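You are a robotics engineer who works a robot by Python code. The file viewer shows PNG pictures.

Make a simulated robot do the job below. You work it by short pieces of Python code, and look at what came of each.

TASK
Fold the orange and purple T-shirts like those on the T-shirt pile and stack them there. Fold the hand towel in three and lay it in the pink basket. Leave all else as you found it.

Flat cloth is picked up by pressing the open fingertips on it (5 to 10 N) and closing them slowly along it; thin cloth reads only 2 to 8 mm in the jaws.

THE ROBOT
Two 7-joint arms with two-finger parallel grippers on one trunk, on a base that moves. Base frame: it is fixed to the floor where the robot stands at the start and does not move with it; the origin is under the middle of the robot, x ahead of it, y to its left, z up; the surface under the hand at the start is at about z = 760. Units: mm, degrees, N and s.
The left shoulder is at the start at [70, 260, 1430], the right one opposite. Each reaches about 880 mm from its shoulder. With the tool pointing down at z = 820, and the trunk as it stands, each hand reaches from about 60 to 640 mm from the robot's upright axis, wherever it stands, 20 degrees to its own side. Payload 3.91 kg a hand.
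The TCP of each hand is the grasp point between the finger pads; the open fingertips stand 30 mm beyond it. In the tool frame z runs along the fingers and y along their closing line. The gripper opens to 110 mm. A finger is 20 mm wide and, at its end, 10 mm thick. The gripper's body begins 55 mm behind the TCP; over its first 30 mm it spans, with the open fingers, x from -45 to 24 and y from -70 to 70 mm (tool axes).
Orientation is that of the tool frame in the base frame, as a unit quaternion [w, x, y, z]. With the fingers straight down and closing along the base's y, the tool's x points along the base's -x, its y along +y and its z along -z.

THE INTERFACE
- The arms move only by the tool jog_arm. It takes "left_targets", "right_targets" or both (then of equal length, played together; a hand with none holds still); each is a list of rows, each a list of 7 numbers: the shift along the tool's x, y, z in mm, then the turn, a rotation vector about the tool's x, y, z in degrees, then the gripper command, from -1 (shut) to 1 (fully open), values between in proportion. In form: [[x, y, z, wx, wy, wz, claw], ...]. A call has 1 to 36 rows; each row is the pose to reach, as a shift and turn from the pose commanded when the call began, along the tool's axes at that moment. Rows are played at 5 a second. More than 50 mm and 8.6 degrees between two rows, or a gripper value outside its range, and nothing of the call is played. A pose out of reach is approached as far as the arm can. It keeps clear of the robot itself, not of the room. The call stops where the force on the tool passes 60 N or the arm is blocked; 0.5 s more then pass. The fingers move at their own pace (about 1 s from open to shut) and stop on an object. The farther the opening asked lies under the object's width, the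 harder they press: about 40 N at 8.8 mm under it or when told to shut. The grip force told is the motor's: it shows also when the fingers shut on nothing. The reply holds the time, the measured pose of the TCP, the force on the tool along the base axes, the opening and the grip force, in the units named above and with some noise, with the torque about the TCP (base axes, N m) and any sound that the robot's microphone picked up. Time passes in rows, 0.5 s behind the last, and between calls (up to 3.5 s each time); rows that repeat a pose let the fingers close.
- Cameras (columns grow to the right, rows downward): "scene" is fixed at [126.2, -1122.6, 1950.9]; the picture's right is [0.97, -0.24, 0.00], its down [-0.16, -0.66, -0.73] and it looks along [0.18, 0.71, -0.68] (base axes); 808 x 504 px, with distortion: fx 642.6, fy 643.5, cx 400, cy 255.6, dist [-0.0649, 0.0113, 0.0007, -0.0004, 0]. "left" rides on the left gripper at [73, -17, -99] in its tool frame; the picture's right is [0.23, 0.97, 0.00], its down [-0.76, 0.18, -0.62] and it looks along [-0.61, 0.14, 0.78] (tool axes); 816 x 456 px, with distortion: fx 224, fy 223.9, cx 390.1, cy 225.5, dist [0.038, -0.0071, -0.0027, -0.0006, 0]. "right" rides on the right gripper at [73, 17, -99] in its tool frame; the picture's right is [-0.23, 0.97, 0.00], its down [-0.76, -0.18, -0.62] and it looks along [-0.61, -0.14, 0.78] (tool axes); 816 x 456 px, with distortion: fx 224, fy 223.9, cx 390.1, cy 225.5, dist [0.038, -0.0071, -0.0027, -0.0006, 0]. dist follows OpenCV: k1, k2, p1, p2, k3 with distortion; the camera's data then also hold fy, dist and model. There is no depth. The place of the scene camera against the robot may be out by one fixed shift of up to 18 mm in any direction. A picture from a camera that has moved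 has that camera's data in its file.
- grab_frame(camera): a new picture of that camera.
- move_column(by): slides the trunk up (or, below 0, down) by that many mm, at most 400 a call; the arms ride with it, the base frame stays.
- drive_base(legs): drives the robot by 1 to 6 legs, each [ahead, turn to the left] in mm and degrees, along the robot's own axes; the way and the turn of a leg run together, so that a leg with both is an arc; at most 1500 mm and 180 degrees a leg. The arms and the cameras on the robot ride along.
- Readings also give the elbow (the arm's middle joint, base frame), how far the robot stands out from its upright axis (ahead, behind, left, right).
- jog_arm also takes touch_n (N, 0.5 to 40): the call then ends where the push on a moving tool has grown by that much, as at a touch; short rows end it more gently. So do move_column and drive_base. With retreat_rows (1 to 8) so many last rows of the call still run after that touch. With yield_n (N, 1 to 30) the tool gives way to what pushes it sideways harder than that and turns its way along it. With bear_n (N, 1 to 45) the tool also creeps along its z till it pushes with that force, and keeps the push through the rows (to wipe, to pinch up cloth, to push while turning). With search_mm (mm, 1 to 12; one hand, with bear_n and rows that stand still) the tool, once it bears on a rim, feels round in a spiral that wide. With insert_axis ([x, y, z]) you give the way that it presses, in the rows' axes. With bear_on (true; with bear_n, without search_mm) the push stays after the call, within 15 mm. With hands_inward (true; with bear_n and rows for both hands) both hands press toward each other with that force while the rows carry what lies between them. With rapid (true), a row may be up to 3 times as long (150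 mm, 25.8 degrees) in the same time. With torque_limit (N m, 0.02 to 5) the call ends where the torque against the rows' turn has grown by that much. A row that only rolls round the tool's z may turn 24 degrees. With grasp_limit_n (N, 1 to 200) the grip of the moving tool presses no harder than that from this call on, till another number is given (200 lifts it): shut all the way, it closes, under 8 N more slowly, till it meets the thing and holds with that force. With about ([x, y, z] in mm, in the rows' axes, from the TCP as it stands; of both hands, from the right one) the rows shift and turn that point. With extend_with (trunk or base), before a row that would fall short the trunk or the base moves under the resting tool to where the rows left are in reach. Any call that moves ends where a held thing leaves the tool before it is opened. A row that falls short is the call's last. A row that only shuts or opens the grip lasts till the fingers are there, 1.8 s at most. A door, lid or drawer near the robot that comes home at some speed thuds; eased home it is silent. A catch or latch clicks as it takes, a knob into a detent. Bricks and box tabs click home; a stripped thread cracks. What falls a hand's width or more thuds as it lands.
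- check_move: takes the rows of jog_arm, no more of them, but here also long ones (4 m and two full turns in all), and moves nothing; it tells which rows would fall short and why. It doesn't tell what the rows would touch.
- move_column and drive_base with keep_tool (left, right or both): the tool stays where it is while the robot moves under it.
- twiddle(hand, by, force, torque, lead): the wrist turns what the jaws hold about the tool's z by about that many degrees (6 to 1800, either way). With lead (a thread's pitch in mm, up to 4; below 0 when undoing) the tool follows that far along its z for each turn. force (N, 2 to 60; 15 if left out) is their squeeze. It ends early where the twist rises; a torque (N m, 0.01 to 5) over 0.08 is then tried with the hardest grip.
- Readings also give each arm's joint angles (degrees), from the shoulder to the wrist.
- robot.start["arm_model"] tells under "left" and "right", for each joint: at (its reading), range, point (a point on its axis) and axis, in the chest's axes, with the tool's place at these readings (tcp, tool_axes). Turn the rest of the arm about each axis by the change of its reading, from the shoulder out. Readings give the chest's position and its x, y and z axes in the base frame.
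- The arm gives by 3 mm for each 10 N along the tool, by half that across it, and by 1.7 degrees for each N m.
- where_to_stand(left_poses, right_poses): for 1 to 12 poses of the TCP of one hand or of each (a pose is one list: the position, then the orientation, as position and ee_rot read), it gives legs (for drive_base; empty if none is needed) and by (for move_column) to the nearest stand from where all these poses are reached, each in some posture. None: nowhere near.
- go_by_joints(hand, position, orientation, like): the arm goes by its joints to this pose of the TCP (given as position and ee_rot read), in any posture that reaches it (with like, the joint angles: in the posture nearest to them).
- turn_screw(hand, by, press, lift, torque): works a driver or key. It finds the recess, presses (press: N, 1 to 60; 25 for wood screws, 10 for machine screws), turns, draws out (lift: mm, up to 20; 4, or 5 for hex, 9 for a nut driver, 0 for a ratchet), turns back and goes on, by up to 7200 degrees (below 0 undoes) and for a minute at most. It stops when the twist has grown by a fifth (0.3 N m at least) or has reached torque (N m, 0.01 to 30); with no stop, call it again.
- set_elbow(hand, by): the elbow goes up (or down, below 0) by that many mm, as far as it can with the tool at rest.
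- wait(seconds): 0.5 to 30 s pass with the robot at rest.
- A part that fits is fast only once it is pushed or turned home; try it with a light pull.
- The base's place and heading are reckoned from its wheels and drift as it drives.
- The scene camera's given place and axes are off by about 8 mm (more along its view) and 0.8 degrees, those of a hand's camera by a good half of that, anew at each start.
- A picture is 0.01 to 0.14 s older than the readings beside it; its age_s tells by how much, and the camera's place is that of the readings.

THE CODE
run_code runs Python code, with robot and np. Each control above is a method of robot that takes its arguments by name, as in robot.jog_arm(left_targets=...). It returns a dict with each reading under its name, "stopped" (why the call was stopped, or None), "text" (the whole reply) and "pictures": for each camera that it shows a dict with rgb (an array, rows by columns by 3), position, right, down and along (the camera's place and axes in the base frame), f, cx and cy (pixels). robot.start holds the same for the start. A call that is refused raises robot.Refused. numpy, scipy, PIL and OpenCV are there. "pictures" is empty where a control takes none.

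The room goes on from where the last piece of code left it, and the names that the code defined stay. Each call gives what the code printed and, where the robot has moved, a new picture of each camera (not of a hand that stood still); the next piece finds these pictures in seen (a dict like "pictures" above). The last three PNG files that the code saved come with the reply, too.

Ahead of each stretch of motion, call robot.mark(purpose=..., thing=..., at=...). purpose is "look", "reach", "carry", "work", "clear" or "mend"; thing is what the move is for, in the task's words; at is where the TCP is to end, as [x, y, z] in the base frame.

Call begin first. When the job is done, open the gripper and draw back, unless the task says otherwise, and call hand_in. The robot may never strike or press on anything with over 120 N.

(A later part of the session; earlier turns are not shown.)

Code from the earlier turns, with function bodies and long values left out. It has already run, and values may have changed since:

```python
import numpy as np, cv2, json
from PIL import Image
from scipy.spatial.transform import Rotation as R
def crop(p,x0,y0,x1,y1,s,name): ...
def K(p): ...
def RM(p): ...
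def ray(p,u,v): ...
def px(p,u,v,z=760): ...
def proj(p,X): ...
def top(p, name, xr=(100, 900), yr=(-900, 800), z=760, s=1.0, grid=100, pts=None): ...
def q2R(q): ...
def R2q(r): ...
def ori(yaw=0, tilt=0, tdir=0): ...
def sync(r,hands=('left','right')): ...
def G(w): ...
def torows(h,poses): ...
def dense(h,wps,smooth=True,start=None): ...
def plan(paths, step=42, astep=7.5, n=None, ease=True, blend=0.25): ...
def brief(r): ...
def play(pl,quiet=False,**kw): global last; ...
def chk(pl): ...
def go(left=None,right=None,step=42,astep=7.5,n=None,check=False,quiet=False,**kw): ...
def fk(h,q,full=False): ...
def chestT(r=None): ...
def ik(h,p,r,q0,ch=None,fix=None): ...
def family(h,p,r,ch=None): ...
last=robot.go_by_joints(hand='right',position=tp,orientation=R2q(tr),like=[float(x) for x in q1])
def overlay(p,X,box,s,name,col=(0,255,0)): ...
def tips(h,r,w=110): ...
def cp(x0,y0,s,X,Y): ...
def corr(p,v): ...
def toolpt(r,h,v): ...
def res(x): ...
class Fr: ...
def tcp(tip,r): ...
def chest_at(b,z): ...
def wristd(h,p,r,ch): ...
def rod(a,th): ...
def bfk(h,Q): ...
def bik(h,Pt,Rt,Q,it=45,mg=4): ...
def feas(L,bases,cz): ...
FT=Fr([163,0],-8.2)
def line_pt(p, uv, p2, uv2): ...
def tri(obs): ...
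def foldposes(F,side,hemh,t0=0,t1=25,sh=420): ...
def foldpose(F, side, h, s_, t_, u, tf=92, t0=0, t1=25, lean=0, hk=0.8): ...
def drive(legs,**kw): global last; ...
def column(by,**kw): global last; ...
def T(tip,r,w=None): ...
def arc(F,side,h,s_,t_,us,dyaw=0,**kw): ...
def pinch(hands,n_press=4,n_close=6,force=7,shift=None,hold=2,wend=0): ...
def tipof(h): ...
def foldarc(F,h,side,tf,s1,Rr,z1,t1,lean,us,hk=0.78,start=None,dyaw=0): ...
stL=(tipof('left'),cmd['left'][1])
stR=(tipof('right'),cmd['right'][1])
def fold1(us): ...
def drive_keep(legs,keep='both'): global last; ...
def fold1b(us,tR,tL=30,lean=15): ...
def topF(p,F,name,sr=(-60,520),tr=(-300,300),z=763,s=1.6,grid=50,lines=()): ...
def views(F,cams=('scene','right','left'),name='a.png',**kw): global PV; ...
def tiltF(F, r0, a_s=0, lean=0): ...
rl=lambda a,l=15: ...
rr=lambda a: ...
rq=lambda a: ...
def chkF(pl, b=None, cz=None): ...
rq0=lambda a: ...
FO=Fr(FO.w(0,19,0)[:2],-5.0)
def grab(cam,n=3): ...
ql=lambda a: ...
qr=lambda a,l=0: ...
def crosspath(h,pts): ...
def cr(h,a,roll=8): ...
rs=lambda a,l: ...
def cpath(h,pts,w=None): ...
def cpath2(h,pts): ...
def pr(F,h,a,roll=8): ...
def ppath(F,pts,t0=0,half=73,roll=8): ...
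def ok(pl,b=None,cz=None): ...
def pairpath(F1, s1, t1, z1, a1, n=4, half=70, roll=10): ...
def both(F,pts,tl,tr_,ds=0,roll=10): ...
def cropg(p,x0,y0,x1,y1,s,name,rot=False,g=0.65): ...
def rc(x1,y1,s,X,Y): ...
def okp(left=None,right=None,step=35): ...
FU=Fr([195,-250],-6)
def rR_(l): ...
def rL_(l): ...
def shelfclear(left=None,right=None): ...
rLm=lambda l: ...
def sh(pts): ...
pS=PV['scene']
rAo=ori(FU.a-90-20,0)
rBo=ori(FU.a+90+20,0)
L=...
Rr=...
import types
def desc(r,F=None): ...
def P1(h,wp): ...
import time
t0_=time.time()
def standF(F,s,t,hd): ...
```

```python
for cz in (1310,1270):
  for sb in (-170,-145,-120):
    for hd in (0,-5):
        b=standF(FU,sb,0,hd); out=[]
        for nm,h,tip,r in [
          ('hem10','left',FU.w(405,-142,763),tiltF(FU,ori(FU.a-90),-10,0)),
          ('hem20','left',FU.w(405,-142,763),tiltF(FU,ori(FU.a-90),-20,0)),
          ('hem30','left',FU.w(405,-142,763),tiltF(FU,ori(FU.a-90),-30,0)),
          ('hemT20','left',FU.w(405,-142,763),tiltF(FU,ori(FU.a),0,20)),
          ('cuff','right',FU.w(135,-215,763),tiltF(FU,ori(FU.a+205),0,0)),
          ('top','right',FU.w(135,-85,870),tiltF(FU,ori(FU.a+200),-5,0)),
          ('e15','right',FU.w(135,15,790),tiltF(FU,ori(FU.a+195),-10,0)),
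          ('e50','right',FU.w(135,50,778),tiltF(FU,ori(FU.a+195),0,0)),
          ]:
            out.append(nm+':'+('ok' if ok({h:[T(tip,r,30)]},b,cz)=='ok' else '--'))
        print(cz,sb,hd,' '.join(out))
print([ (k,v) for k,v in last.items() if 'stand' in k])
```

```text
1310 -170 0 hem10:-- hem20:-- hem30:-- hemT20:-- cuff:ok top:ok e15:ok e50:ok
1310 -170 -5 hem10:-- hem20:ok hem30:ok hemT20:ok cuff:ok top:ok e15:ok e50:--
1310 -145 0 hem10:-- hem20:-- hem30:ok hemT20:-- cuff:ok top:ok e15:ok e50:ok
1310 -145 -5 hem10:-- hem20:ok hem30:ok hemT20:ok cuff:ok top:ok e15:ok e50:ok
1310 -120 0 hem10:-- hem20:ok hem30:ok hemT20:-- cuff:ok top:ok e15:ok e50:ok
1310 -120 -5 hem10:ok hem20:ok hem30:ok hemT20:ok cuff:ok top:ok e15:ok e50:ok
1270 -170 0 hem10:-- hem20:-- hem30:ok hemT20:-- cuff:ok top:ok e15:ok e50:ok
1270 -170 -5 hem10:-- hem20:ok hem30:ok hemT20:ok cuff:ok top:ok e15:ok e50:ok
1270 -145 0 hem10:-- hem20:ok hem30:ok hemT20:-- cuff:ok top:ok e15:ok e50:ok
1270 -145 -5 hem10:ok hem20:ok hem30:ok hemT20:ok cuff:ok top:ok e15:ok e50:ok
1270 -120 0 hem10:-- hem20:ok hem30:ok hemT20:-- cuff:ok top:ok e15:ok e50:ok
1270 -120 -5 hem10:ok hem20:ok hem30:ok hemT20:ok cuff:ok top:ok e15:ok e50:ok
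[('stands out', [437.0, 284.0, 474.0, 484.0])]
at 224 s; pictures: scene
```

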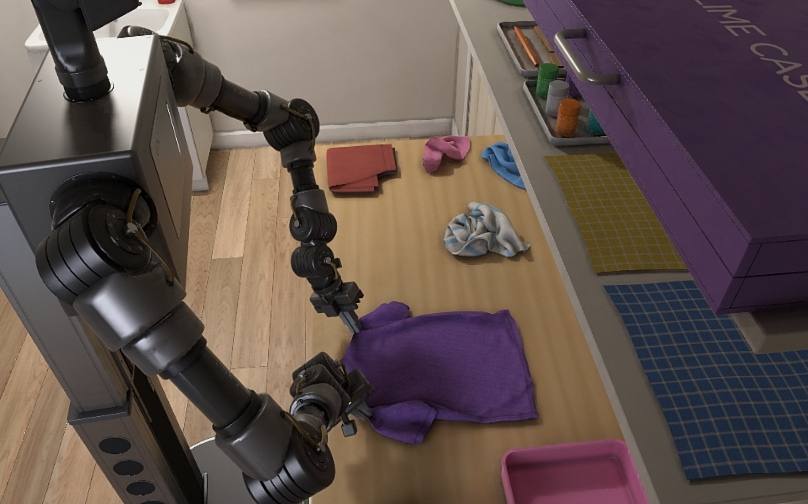

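```python
FV=Fr(FU.w(0,2)[:2] if False else FU.w(0,2,0)[:2],FU.a-2.3)
def sidefold(F,side,hem,cuff,us,tf=85,roll0=24,roll1=24,zh=783,zc=790,hk=0.8,yaw0=205,yaw1=195,ct=0):
    # side=-1: right side folded to the left. hem,cuff: (s,|t|) of the grips
    hh='left' if side<0 else 'right'; ch='right' if side<0 else 'left'; out={hh:[],ch:[]}
    for u in us:
        th=np.pi*u
        r=tiltF(F,ori(F.a+90*side),side*(roll0+(roll1-roll0)*u),0)
        Rr=hem[1]-tf; out[hh].append(T(F.w(hem[0],side*(tf+Rr*np.cos(th)),763+hk*Rr*np.sin(th)+(zh-763)*u),r))
        r=tiltF(F,ori(F.a-side*(yaw0+(yaw1-yaw0)*u)),side*ct*u,0)
        Rr=cuff[1]-tf; out[ch].append(T(F.w(cuff[0],side*(tf+Rr*np.cos(th)),763+hk*Rr*np.sin(th)+(zc-763)*u),r))
    return out
for b in [standF(FU,-135,-19,0.7),standF(FU,-125,-15,2),standF(FU,-135,7,-2.3)]:
  for cz in (1300,1270):
    o=[]
    for side in (-1,1):
        o.append(ok(sidefold(FV,side,(405,142),(135,215),np.linspace(0,1,6)),b,cz))
    print(np.round(b,1),cz,o)
```

```text
[  58.8 -254.8   -5.3] 1300 ['ok', 'ok']
[  58.8 -254.8   -5.3] 1270 ['ok', 'ok']
[  69.1 -251.9   -4. ] 1300 ['ok', 'ok']
[  69.1 -251.9   -4. ] 1270 ['ok', 'ok']
[  61.5 -228.9   -8.3] 1300 ['ok', 'ok']
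[  61.5 -228.9   -8.3] 1270 ['ok', 'ok']
at 224 s; pictures: scene
```

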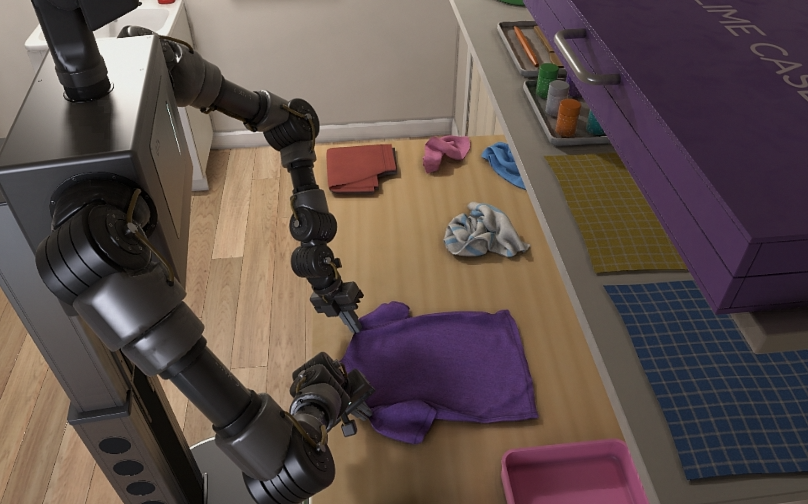

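```python
def pre(wp,b1,cz1):
    # pose to take now so that it arrives at wp after base/trunk move to b1, cz1
    b0=last['robot x, y, heading']; Rz=R.from_euler('z',b0[2]-b1[2],degrees=True)
    p,r,g=wp
    return (Rz.apply(np.array(p)-[b1[0],b1[1],0])+[b0[0],b0[1],last['chest position'][2]-cz1],Rz*r,g)
b1=standF(FU,-135,-19,0.7); cz1=1290
eL=pre(T(FU.w(150,215,890),ori(FU.a-215),34),b1,cz1); eR=pre(T(FU.w(165,-185,890),ori(FU.a+225),34),b1,cz1)
L=[T(FU.w(42,117,774),rLm(24),12),T(FU.w(36,122,790),rLm(20),26),T(FU.w(5,160,880),ori(FU.a-150,8,FU.a-25),34),eL]
Rr=[T(FU.w(42,-117,774),rR_(24),12),T(FU.w(36,-122,790),rR_(20),26),T(FU.w(10,-150,880),ori(FU.a+155,8,FU.a+25),34),eR]
print(FU.l(eL[0]),FU.l(eR[0]),okp(L,Rr))
```

```text
[-87.91424244 220.88404887] [ -52.00041692 -177.78272569] ok
at 224 s; pictures: scene
```

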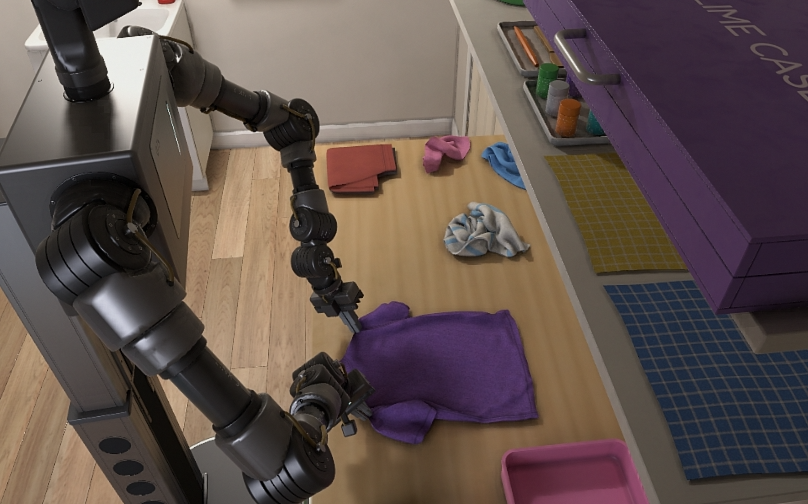

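```python
robot.mark(purpose='clear',thing='purple T-shirt shoulders',at=eL[0].round().tolist())
go(left=L,right=Rr,step=40,astep=8.2)
robot.mark(purpose='reach',thing='purple T-shirt sleeves',at=FU.w(150,215,920).round().tolist())
drive([[225,-3]])
column(cz1-last['chest position'][2])
views(FU,cams=('scene','left','right'),sr=(-60,500),tr=(-300,300),s=1.1)
```

```text
t=228.4 stopped=None
 left p=[132.5, -22.5, 1056.9] F=[0.3, -0.3, 0.4] w=33.9 f=0.2 j=[97, 20, -140, 144, -52, -31, -16] el=[284, 118, 1452]
 right p=[124.6, -422.6, 1057.1] F=[0.5, 0.0, -0.3] w=33.5 f=0.1 j=[88, 16, -121, 141, -70, -25, -13] el=[261, -596, 1402]
 base=[-166.2, -239.9, -2.3] chest z=1429
 left joints allow a turn about the tool's z of: [150.0, -190.0] | right joints allow a turn about the tool's z of: [180.0, -160.0]
t=234.3 stopped=stopped in leg 1: the robot was blocked (the scanner: something stands in an arm's way); the commanded pose is now the measured one
 left p=[285.8, -41.1, 1057.5] F=[-0.1, 0.6, 0.6] w=33.9 f=0.1 j=[97, 20, -140, 144, -52, -31, -16] el=[440, 87, 1451]
 right p=[262.4, -440.9, 1057.6] F=[-0.2, -0.1, -0.7] w=33.5 f=0.1 j=[88, 16, -121, 141, -70, -25, -13] el=[398, -621, 1403]
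 base=[-19.8, -245.5, -4.1] chest z=1428
 stops so far: 1 | stopped in leg 1: the robot was blocked (the scanner: something stands in an arm's way); the commanded pose is now the measured one
t=236.6 stopped=None
 left p=[286.9, -40.2, 920.1] F=[-0.9, -0.3, -1.1] w=33.9 f=0.0 j=[97, 20, -140, 144, -52, -31, -16] el=[438, 91, 1315]
 right p=[264.4, -441.9, 920.5] F=[0.5, 0.1, 0.0] w=33.5 f=0.0 j=[88, 16, -121, 141, -70, -25, -14] el=[394, -619, 1262]
 base=[-19.8, -245.5, -4.1] chest z=1290
 the right forearm leant on something, up to 13 N | stops so far: 1
at 237 s; pictures: scene, right, left, a.png
```

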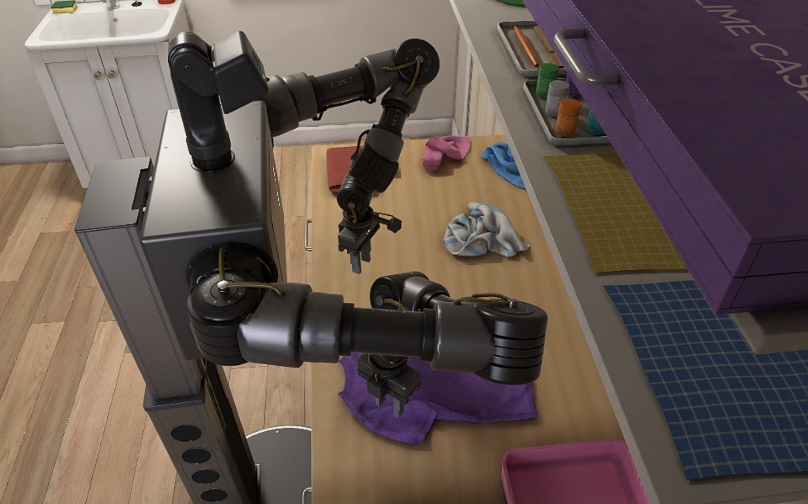

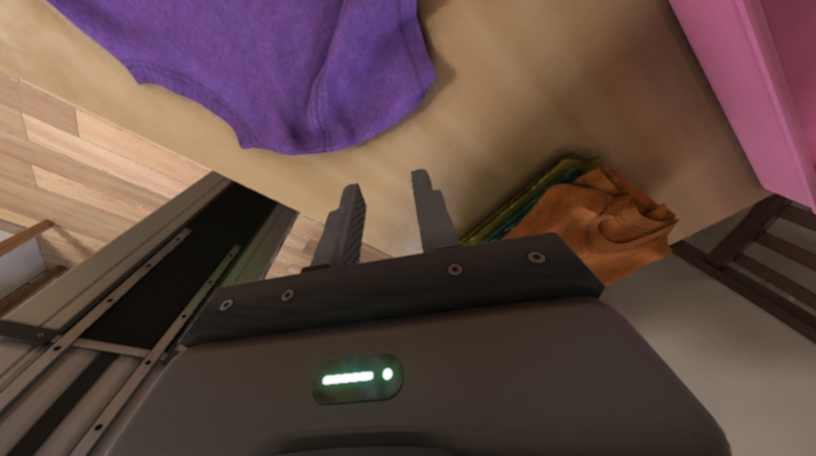

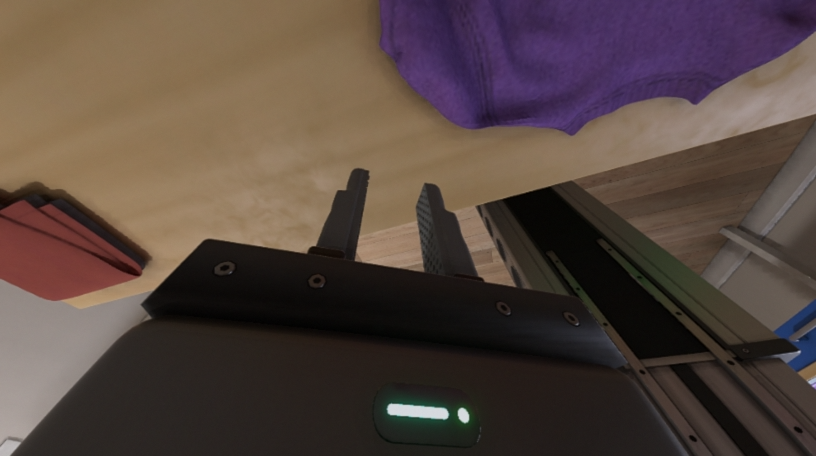

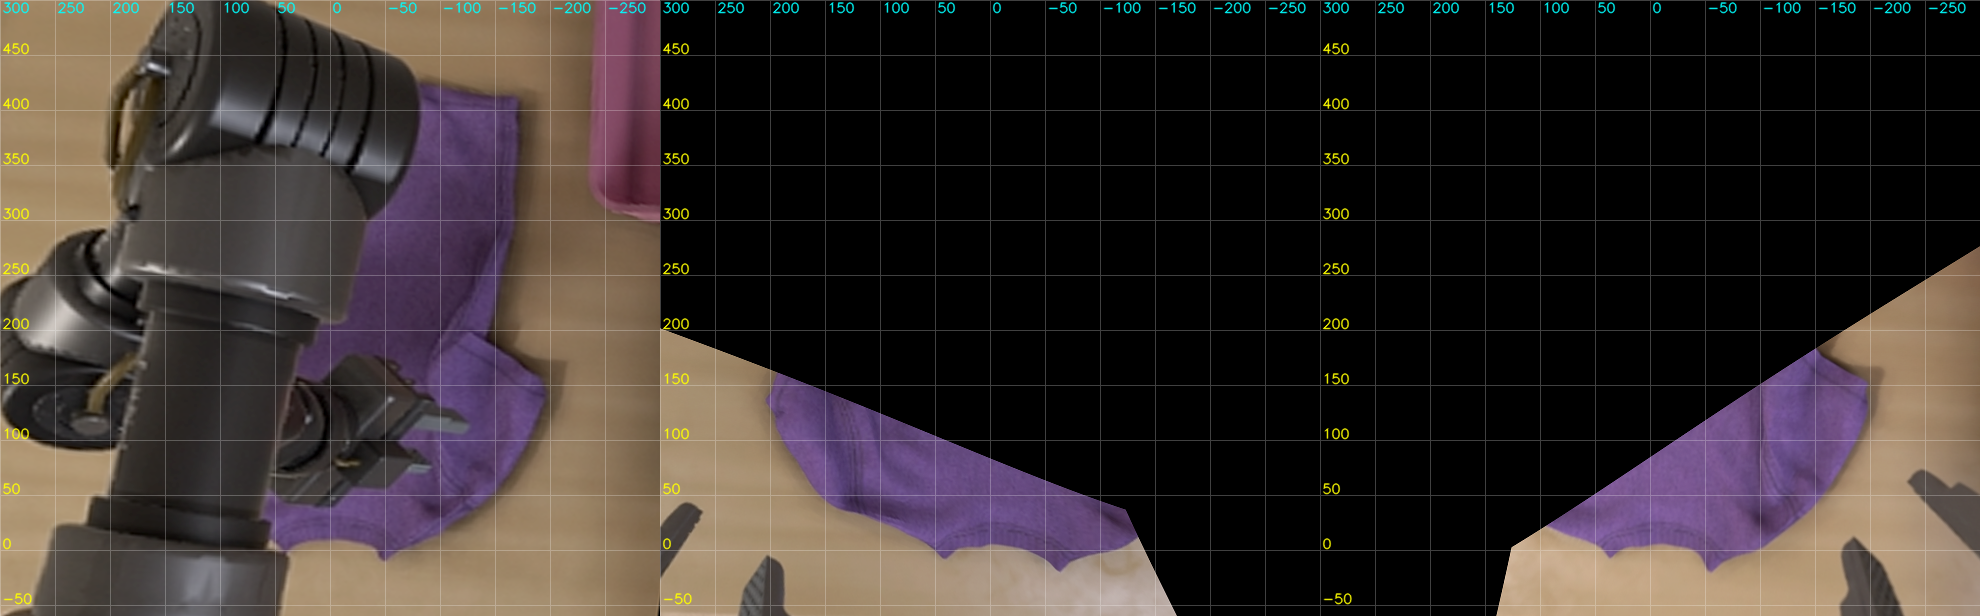

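```python
a=PV['scene']['rgb'].astype(float); b=pS['rgb'].astype(float)
d=np.abs(a/a[300:470,650:800].mean()-b/b[300:470,650:800].mean()).mean(2)
Image.fromarray(np.clip(d*500,0,255).astype(np.uint8)).save('a.png')
for h in ('left','right'):
    e=np.array(last[h+'_elbow']); print(h,FT.l(e),e[2])
for cz in (1260,1250):
    print(cz,[ok(sidefold(FV,side,(405,142),(135,215),np.linspace(0,1,6)),b1,cz) for side in (-1,1)])
```

```text
left [259.66132997 129.66084112] 1314.9
right [ 317.35005558 -579.86510692] 1262.5
1260 ['ok', 'ok']
1250 ['ok', 'ok']
at 237 s; pictures: scene, a.png
```

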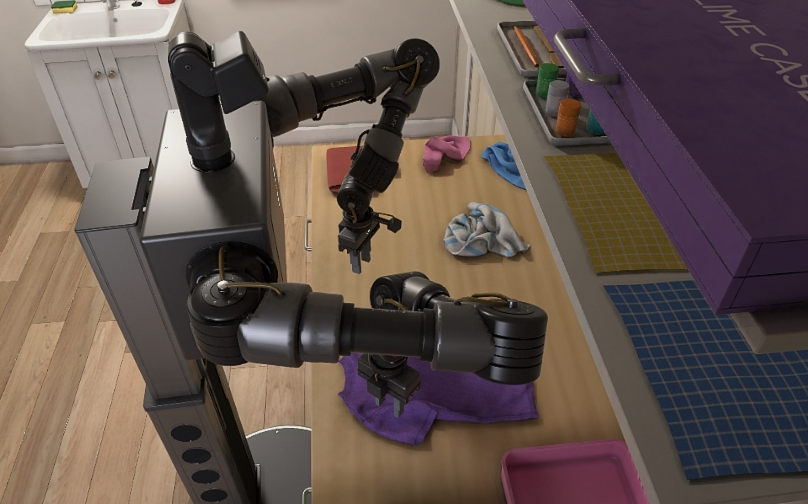

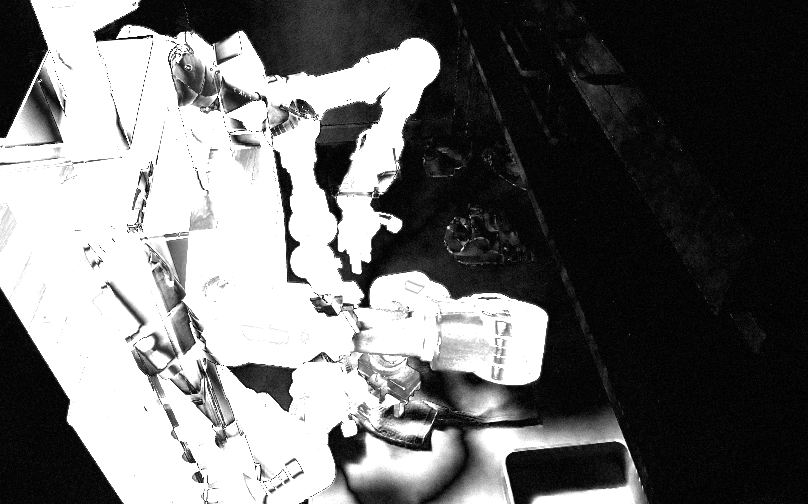

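```python
robot.mark(purpose='reach',thing='purple T-shirt sleeves',at=FU.w(150,215,888).round().tolist())
column(-32)
drive([[78,-1.2]])
views(FU,cams=('left','right'),sr=(-60,300),tr=(-300,300),s=1.6)
```

```text
t=237.7 stopped=None
 left p=[286.0, -40.9, 888.4] F=[-0.2, -0.1, 0.1] w=33.9 f=0.0 j=[97, 20, -139, 144, -52, -31, -16] el=[440, 91, 1280]
 right p=[263.5, -440.6, 888.7] F=[0.3, 0.4, 0.4] w=33.5 f=0.1 j=[88, 16, -121, 141, -70, -25, -13] el=[395, -621, 1232]
 base=[-19.8, -245.5, -4.1] chest z=1260
 stops so far: 1
t=239.4 stopped=None
 left p=[368.7, -54.7, 888.1] F=[0.3, -1.0, -0.3] w=33.9 f=0.1 j=[97, 20, -139, 144, -52, -31, -16] el=[530, 76, 1282]
 right p=[337.3, -453.8, 889.5] F=[-1.0, 0.6, 0.1] w=33.5 f=0.0 j=[88, 16, -121, 141, -70, -25, -13] el=[469, -633, 1231]
 base=[62.7, -253.8, -5.6] chest z=1260
 stops so far: 1
at 239 s; pictures: scene, right, left, a.png
```

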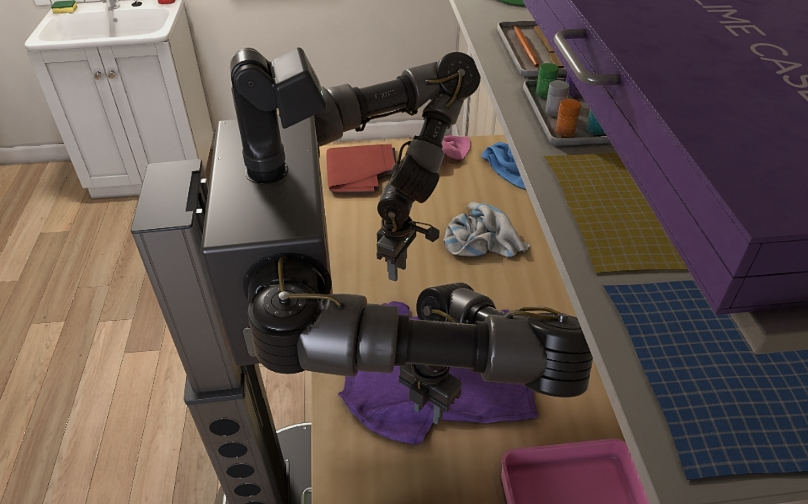

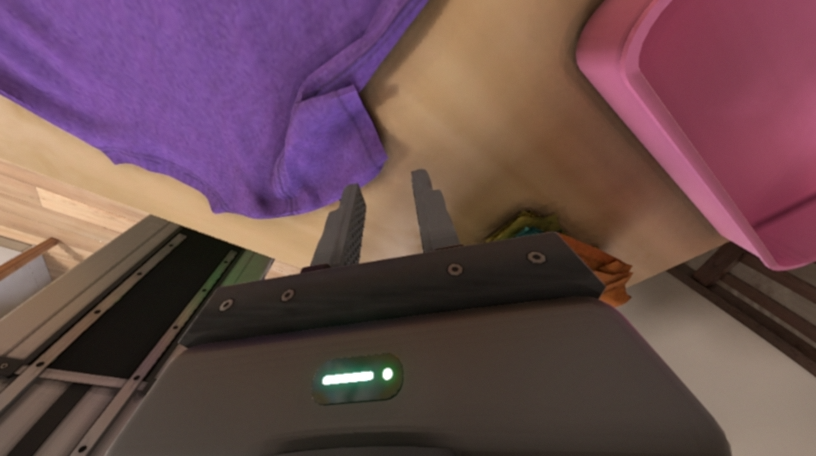

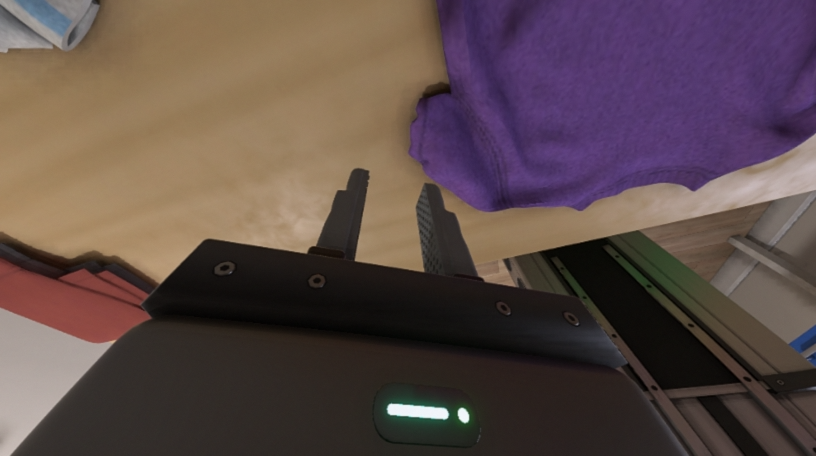

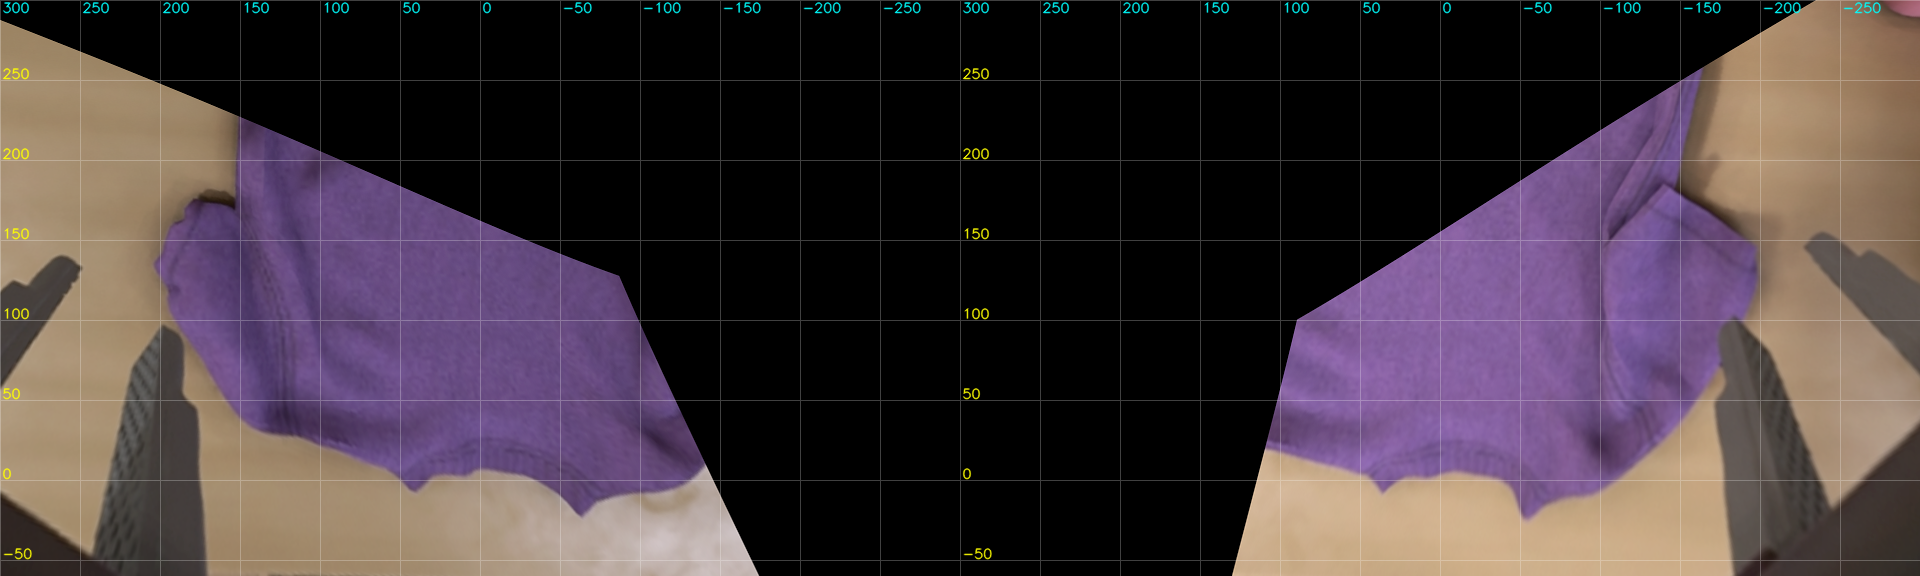

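```python
pL=PV['left']; pR=PV['right']
cropg(pL,380,50,530,225,7,'a.png',g=0.5); cropg(pR,250,50,420,225,6,'b.png',g=0.6)
```

```text
at 239 s; pictures: a.png, b.png
```

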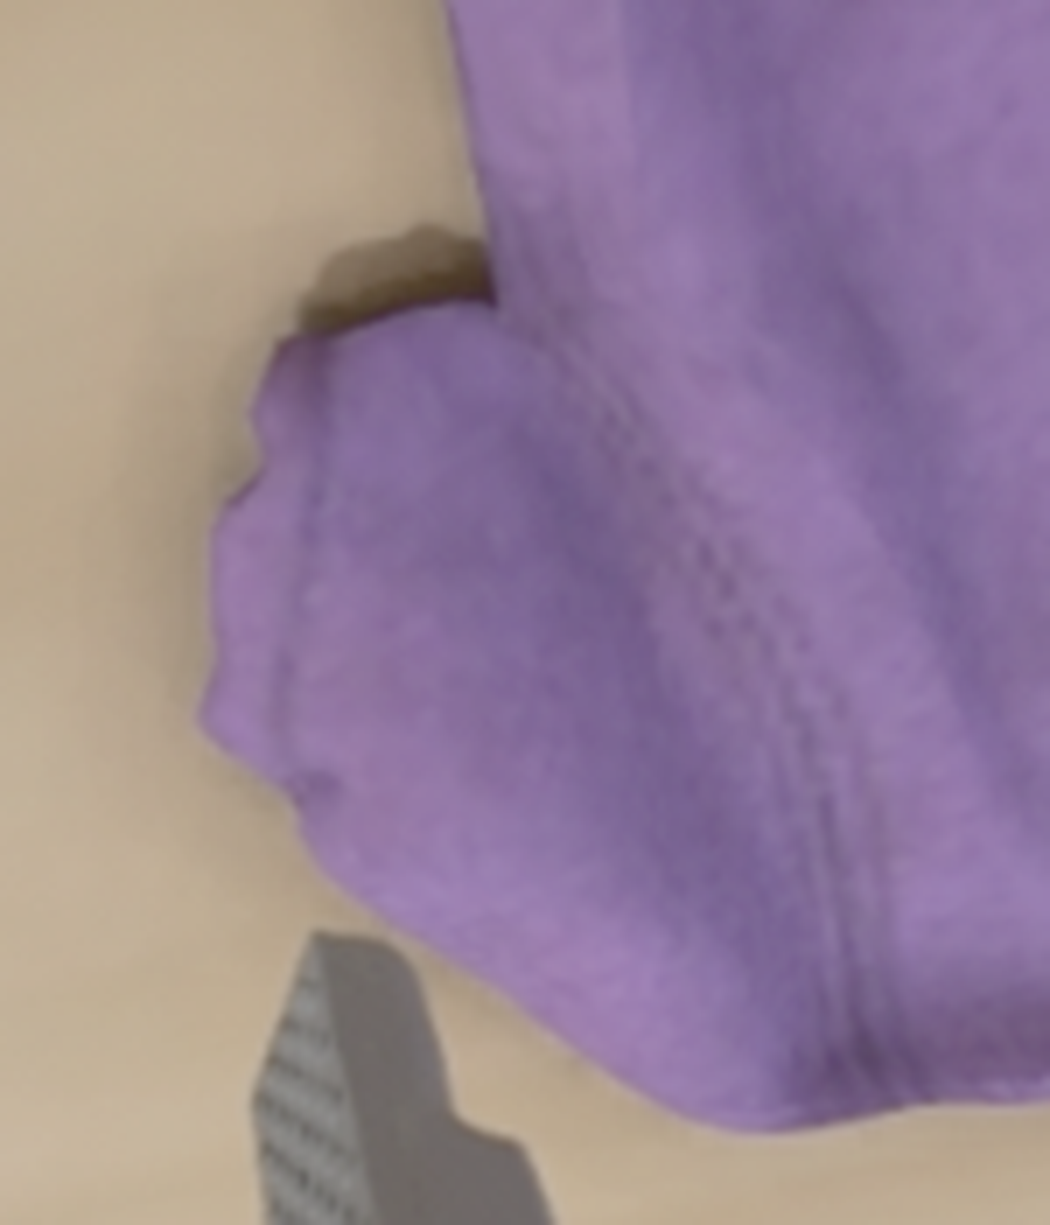

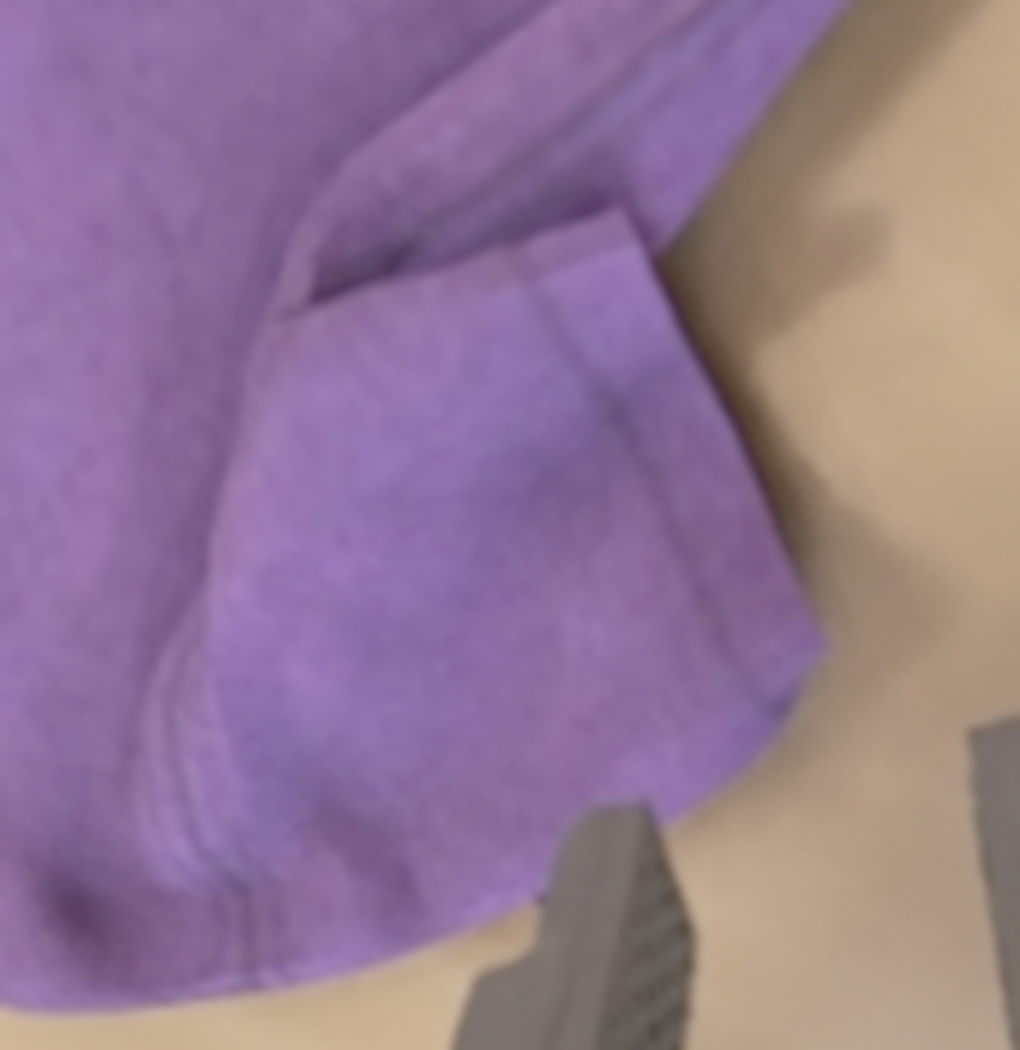

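```python
for a,b in [((622,210),(642,788)),((828,648),(548,978))]:
    X,e=tri([(pR,cp(250,50,6,*a)),(pS,cp(330,280,6,*b))]); print('B',FU.l(X).round(),round(X[2]),np.round(e,1))
for z in (765,780):
    print(z,'B',[FU.l(px(pR,*cp(250,50,6,*a),z)).round().tolist() for a in [(622,210),(828,648),(300,310)]])
    print(z,'A',[FU.l(px(pL,*cp(380,50,7,*a),z)).round().tolist() for a in [(205,720),(215,530),(285,345),(500,310)]])
print(FU.l(pL['position']),FU.l(pR['position']))
```

```text
B [ 193. -142.] 795 [2.9 1. ]
B [ 151. -197.] 771 [2.3 1.1]
765 B [[185.0, -140.0], [146.0, -197.0], [149.0, -105.0]]
765 A [[136.0, 203.0], [159.0, 193.0], [176.0, 179.0], [169.0, 154.0]]
780 B [[188.0, -141.0], [152.0, -194.0], [154.0, -108.0]]
780 A [[141.0, 202.0], [163.0, 193.0], [179.0, 179.0], [173.0, 156.0]]
[218.82668621 185.05263484] [ 225.13130432 -150.14963247]
at 239 s; pictures: none, as the robot has not moved
```

```python
rA=ori(FU.a-211); rB=ori(FU.a+233)
pA=FU.w(150,187,768); pB=FU.w(158,-169,768)
robot.mark(purpose='reach',thing='purple T-shirt cuffs',at=(pB+[0,0,30]).round().tolist())
go(left=[T(FU.w(150,191,805),rA,30),T(pA,rA,30)],right=[T(FU.w(159,-171,808),rB,30),T(pB,rB,30)],step=28)
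vec=lambda F,a,b: np.r_[a*F.es+b*F.et,0]
pinch(['left','right'],n_press=3,n_close=5,force=7,shift={'left':vec(FU,-0.52,-0.86)*11,'right':vec(FU,-0.8,0.6)*11})
print(FU.l(tipof('left')),FU.l(tipof('right')))
```

```text
t=241.6 stopped=None
 left p=[366.5, -76.8, 797.7] F=[0.4, 0.1, 0.8] w=29.8 f=0.2 j=[76, 24, -127, 130, -63, -36, -21] el=[508, 95, 1154]
 right p=[334.2, -432.0, 796.4] F=[-0.6, 1.0, 0.4] w=29.7 f=0.0 j=[74, 15, -124, 126, -67, -34, -34] el=[452, -626, 1143]
 base=[62.6, -253.8, -5.6] chest z=1260
 left joints allow a turn about the tool's z of: [150.0, -190.0] | right joints allow a turn about the tool's z of: [200.0, -140.0] | stops so far: 1
t=243.7 stopped=None
 left p=[361.6, -84.2, 792.0] F=[1.6, 1.2, 5.8] w=2.4 f=35.9 j=[74, 22, -126, 129, -63, -37, -19] el=[504, 85, 1147]
 right p=[326.8, -426.2, 792.8] F=[1.7, -1.8, 6.9] w=2.7 f=32.2 j=[73, 14, -124, 126, -67, -35, -32] el=[450, -614, 1137]
 base=[62.7, -253.8, -5.6] chest z=1260
 left joints allow a turn about the tool's z of: [150.0, -190.0] | right joints allow a turn about the tool's z of: [200.0, -140.0] | stops so far: 1
[148.35652856 182.30617223] [ 149.49590104 -161.45790651]
at 244 s; pictures: scene, right, left
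```

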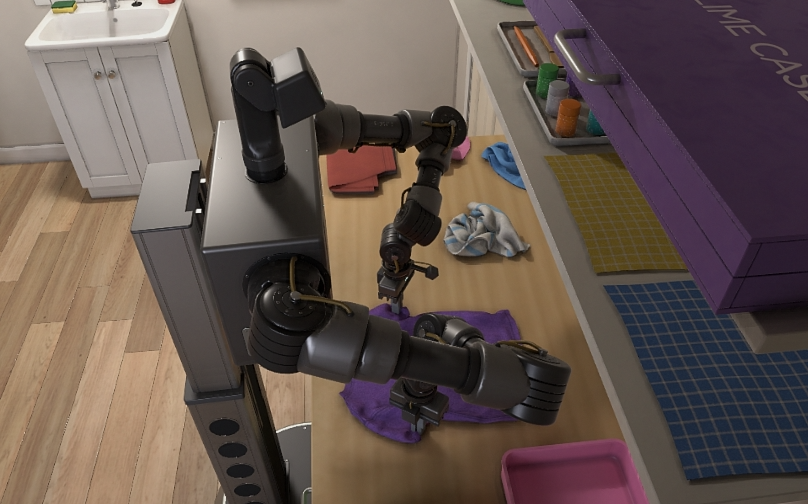

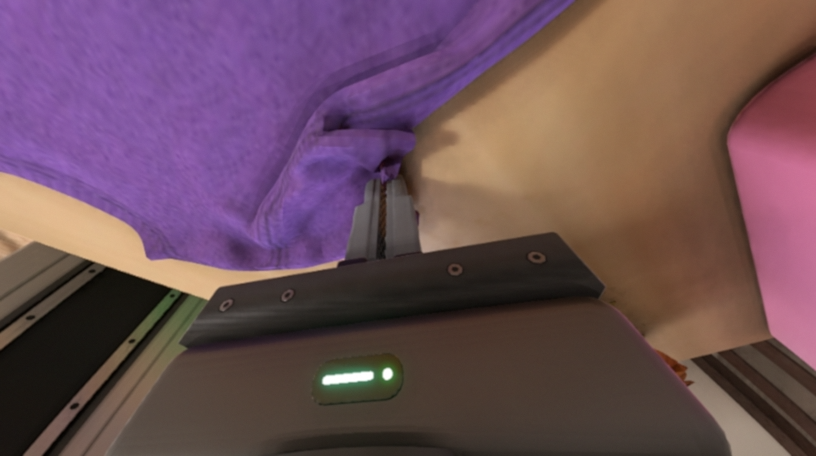

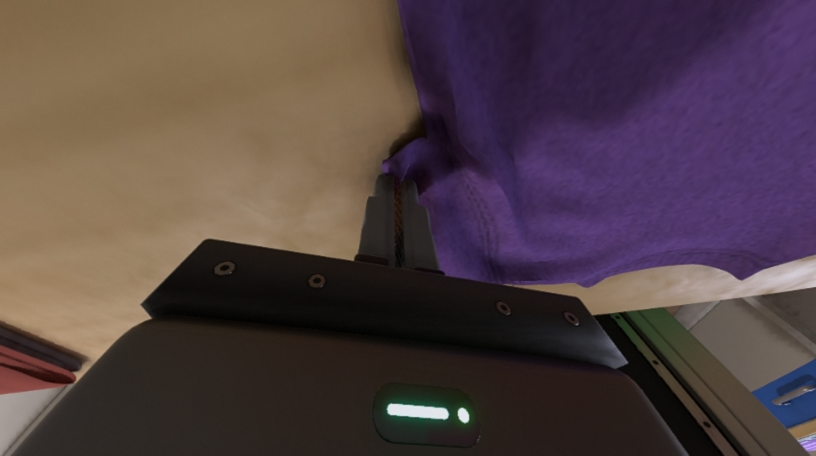

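```python
robot.mark(purpose='work',thing='purple T-shirt: spread the sleeves',at=FU.w(146,-203,802).round().tolist())
go(left=[T(FU.w(148,183,772),ori(FU.a-209))],right=[T(FU.w(149,-174,774),ori(FU.a+220))],n=2,quiet=True)
go(left=[T(FU.w(148,187,772),ori(FU.a-205))],right=[T(FU.w(146,-206,773),ori(FU.a+205))],n=7,touch_n=2)
print(FU.l(tipof('left')),FU.l(tipof('right')))
views(FU,cams=('scene','left','right'),sr=(-60,500),tr=(-300,300),s=1.1)
```

```text
t=246.8 stopped=None
 left p=[361.1, -80.7, 800.1] F=[0.0, 0.5, -0.6] w=2.4 f=35.8 j=[75, 23, -126, 131, -64, -37, -12] el=[510, 88, 1155]
 right p=[318.5, -467.5, 799.7] F=[0.0, 1.3, 0.6] w=2.4 f=31.5 j=[73, 21, -124, 131, -68, -38, -8] el=[434, -662, 1139]
 base=[62.6, -253.8, -5.6] chest z=1260
 left joints allow a turn about the tool's z of: [160.0, -180.0] | right joints allow a turn about the tool's z of: [180.0, -160.0] | stops so far: 1
[148. 187.] [ 146. -206.]
at 247 s; pictures: scene, right, left, a.png
```

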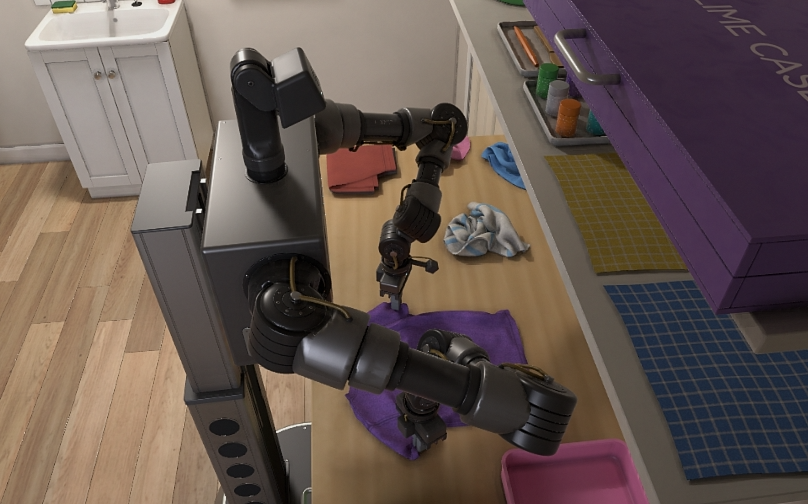

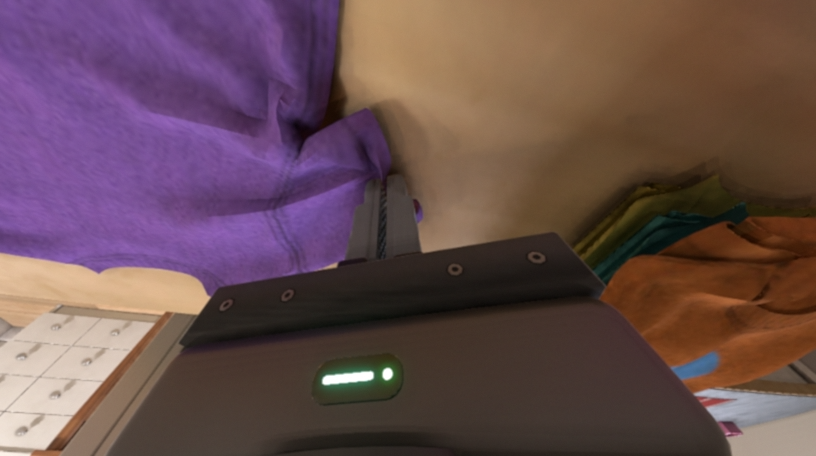

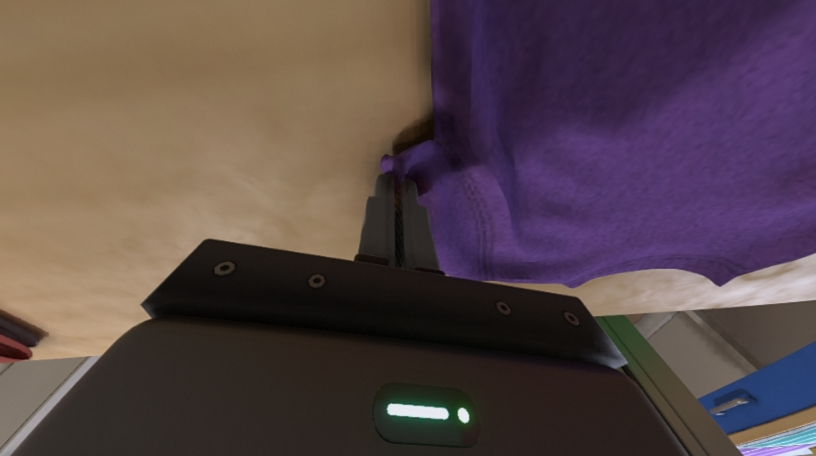

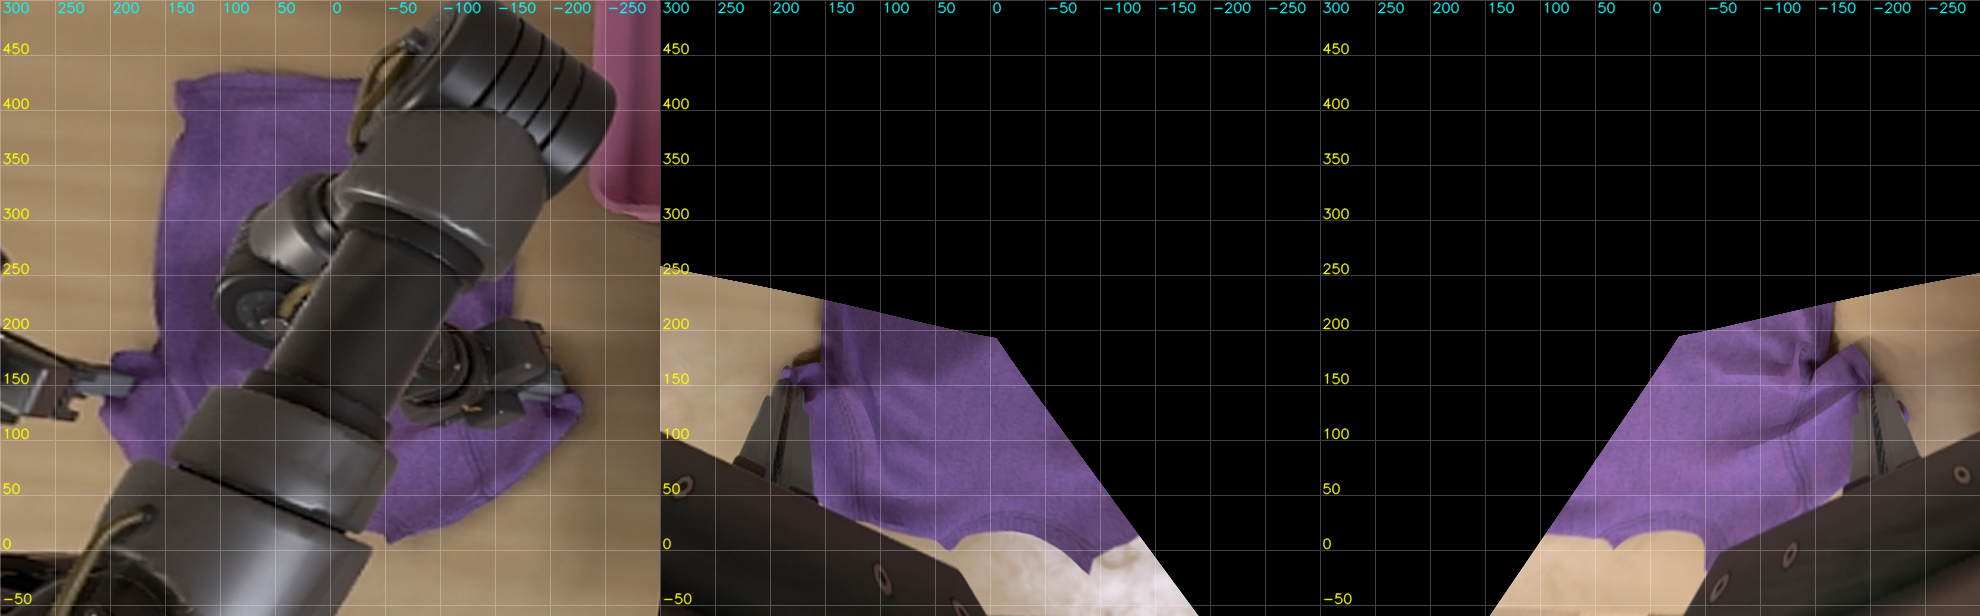

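```python
FV=Fr(FU.w(0,-8,0)[:2],FU.a-0.8)
rH=tiltF(FV,ori(FV.a-90),-24,0)
L=[T(FU.w(148,188,772),ori(FU.a-205),24),T(FU.w(152,186,800),ori(FU.a-203),30),T(FU.w(260,70,875),tiltF(FV,ori(FV.a-150),-10,0),30),T(FU.w(385,-90,860),tiltF(FV,ori(FV.a-100),-22,0),30),T(FU.w(402,-135,825),rH,30)]
print(okp(L),shelfclear(L))
print(okp(L+[T(FU.w(402,-160,767),rH,30)]))
```

```text
ok {'left': 83}
ok
at 247 s; pictures: scene
```

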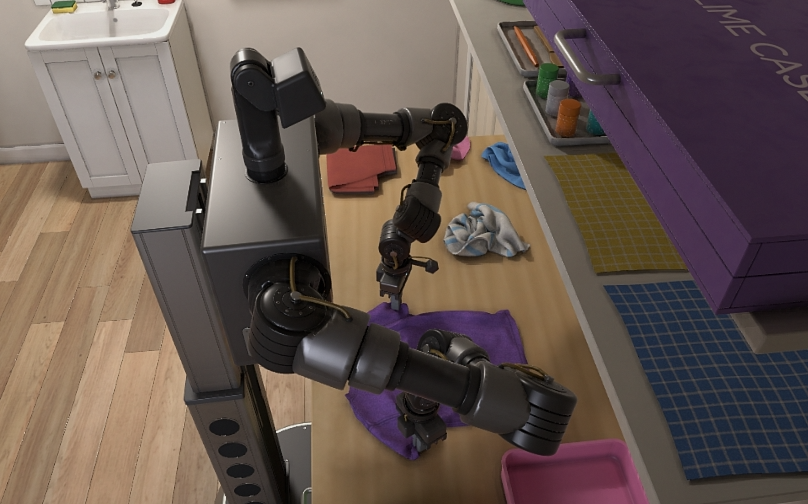

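```python
robot.mark(purpose='reach',thing='purple T-shirt right hem corner',at=L[-1][0].round().tolist())
go(left=L,step=42,astep=8.2)
views(FU,cams=('scene','left'),sr=(100,500),tr=(-300,200),s=1.8)
```

```text
t=251.0 stopped=None
 left p=[581.9, -415.7, 848.7] F=[0.5, -0.4, -0.2] w=30.6 f=0.2 j=[75, -5, -100, 62, -53, 1, 64] el=[508, -98, 1152]
 right p=[318.9, -467.5, 799.8] F=[0.3, 0.2, -0.1] w=2.4 f=32.0 j=[73, 21, -124, 131, -68, -38, -8] el=[434, -662, 1139]
 base=[62.6, -253.8, -5.6] chest z=1260
 left joints allow a turn about the tool's z of: [270.0, -150.0] | stops so far: 1
at 251 s; pictures: scene, left, a.png
```

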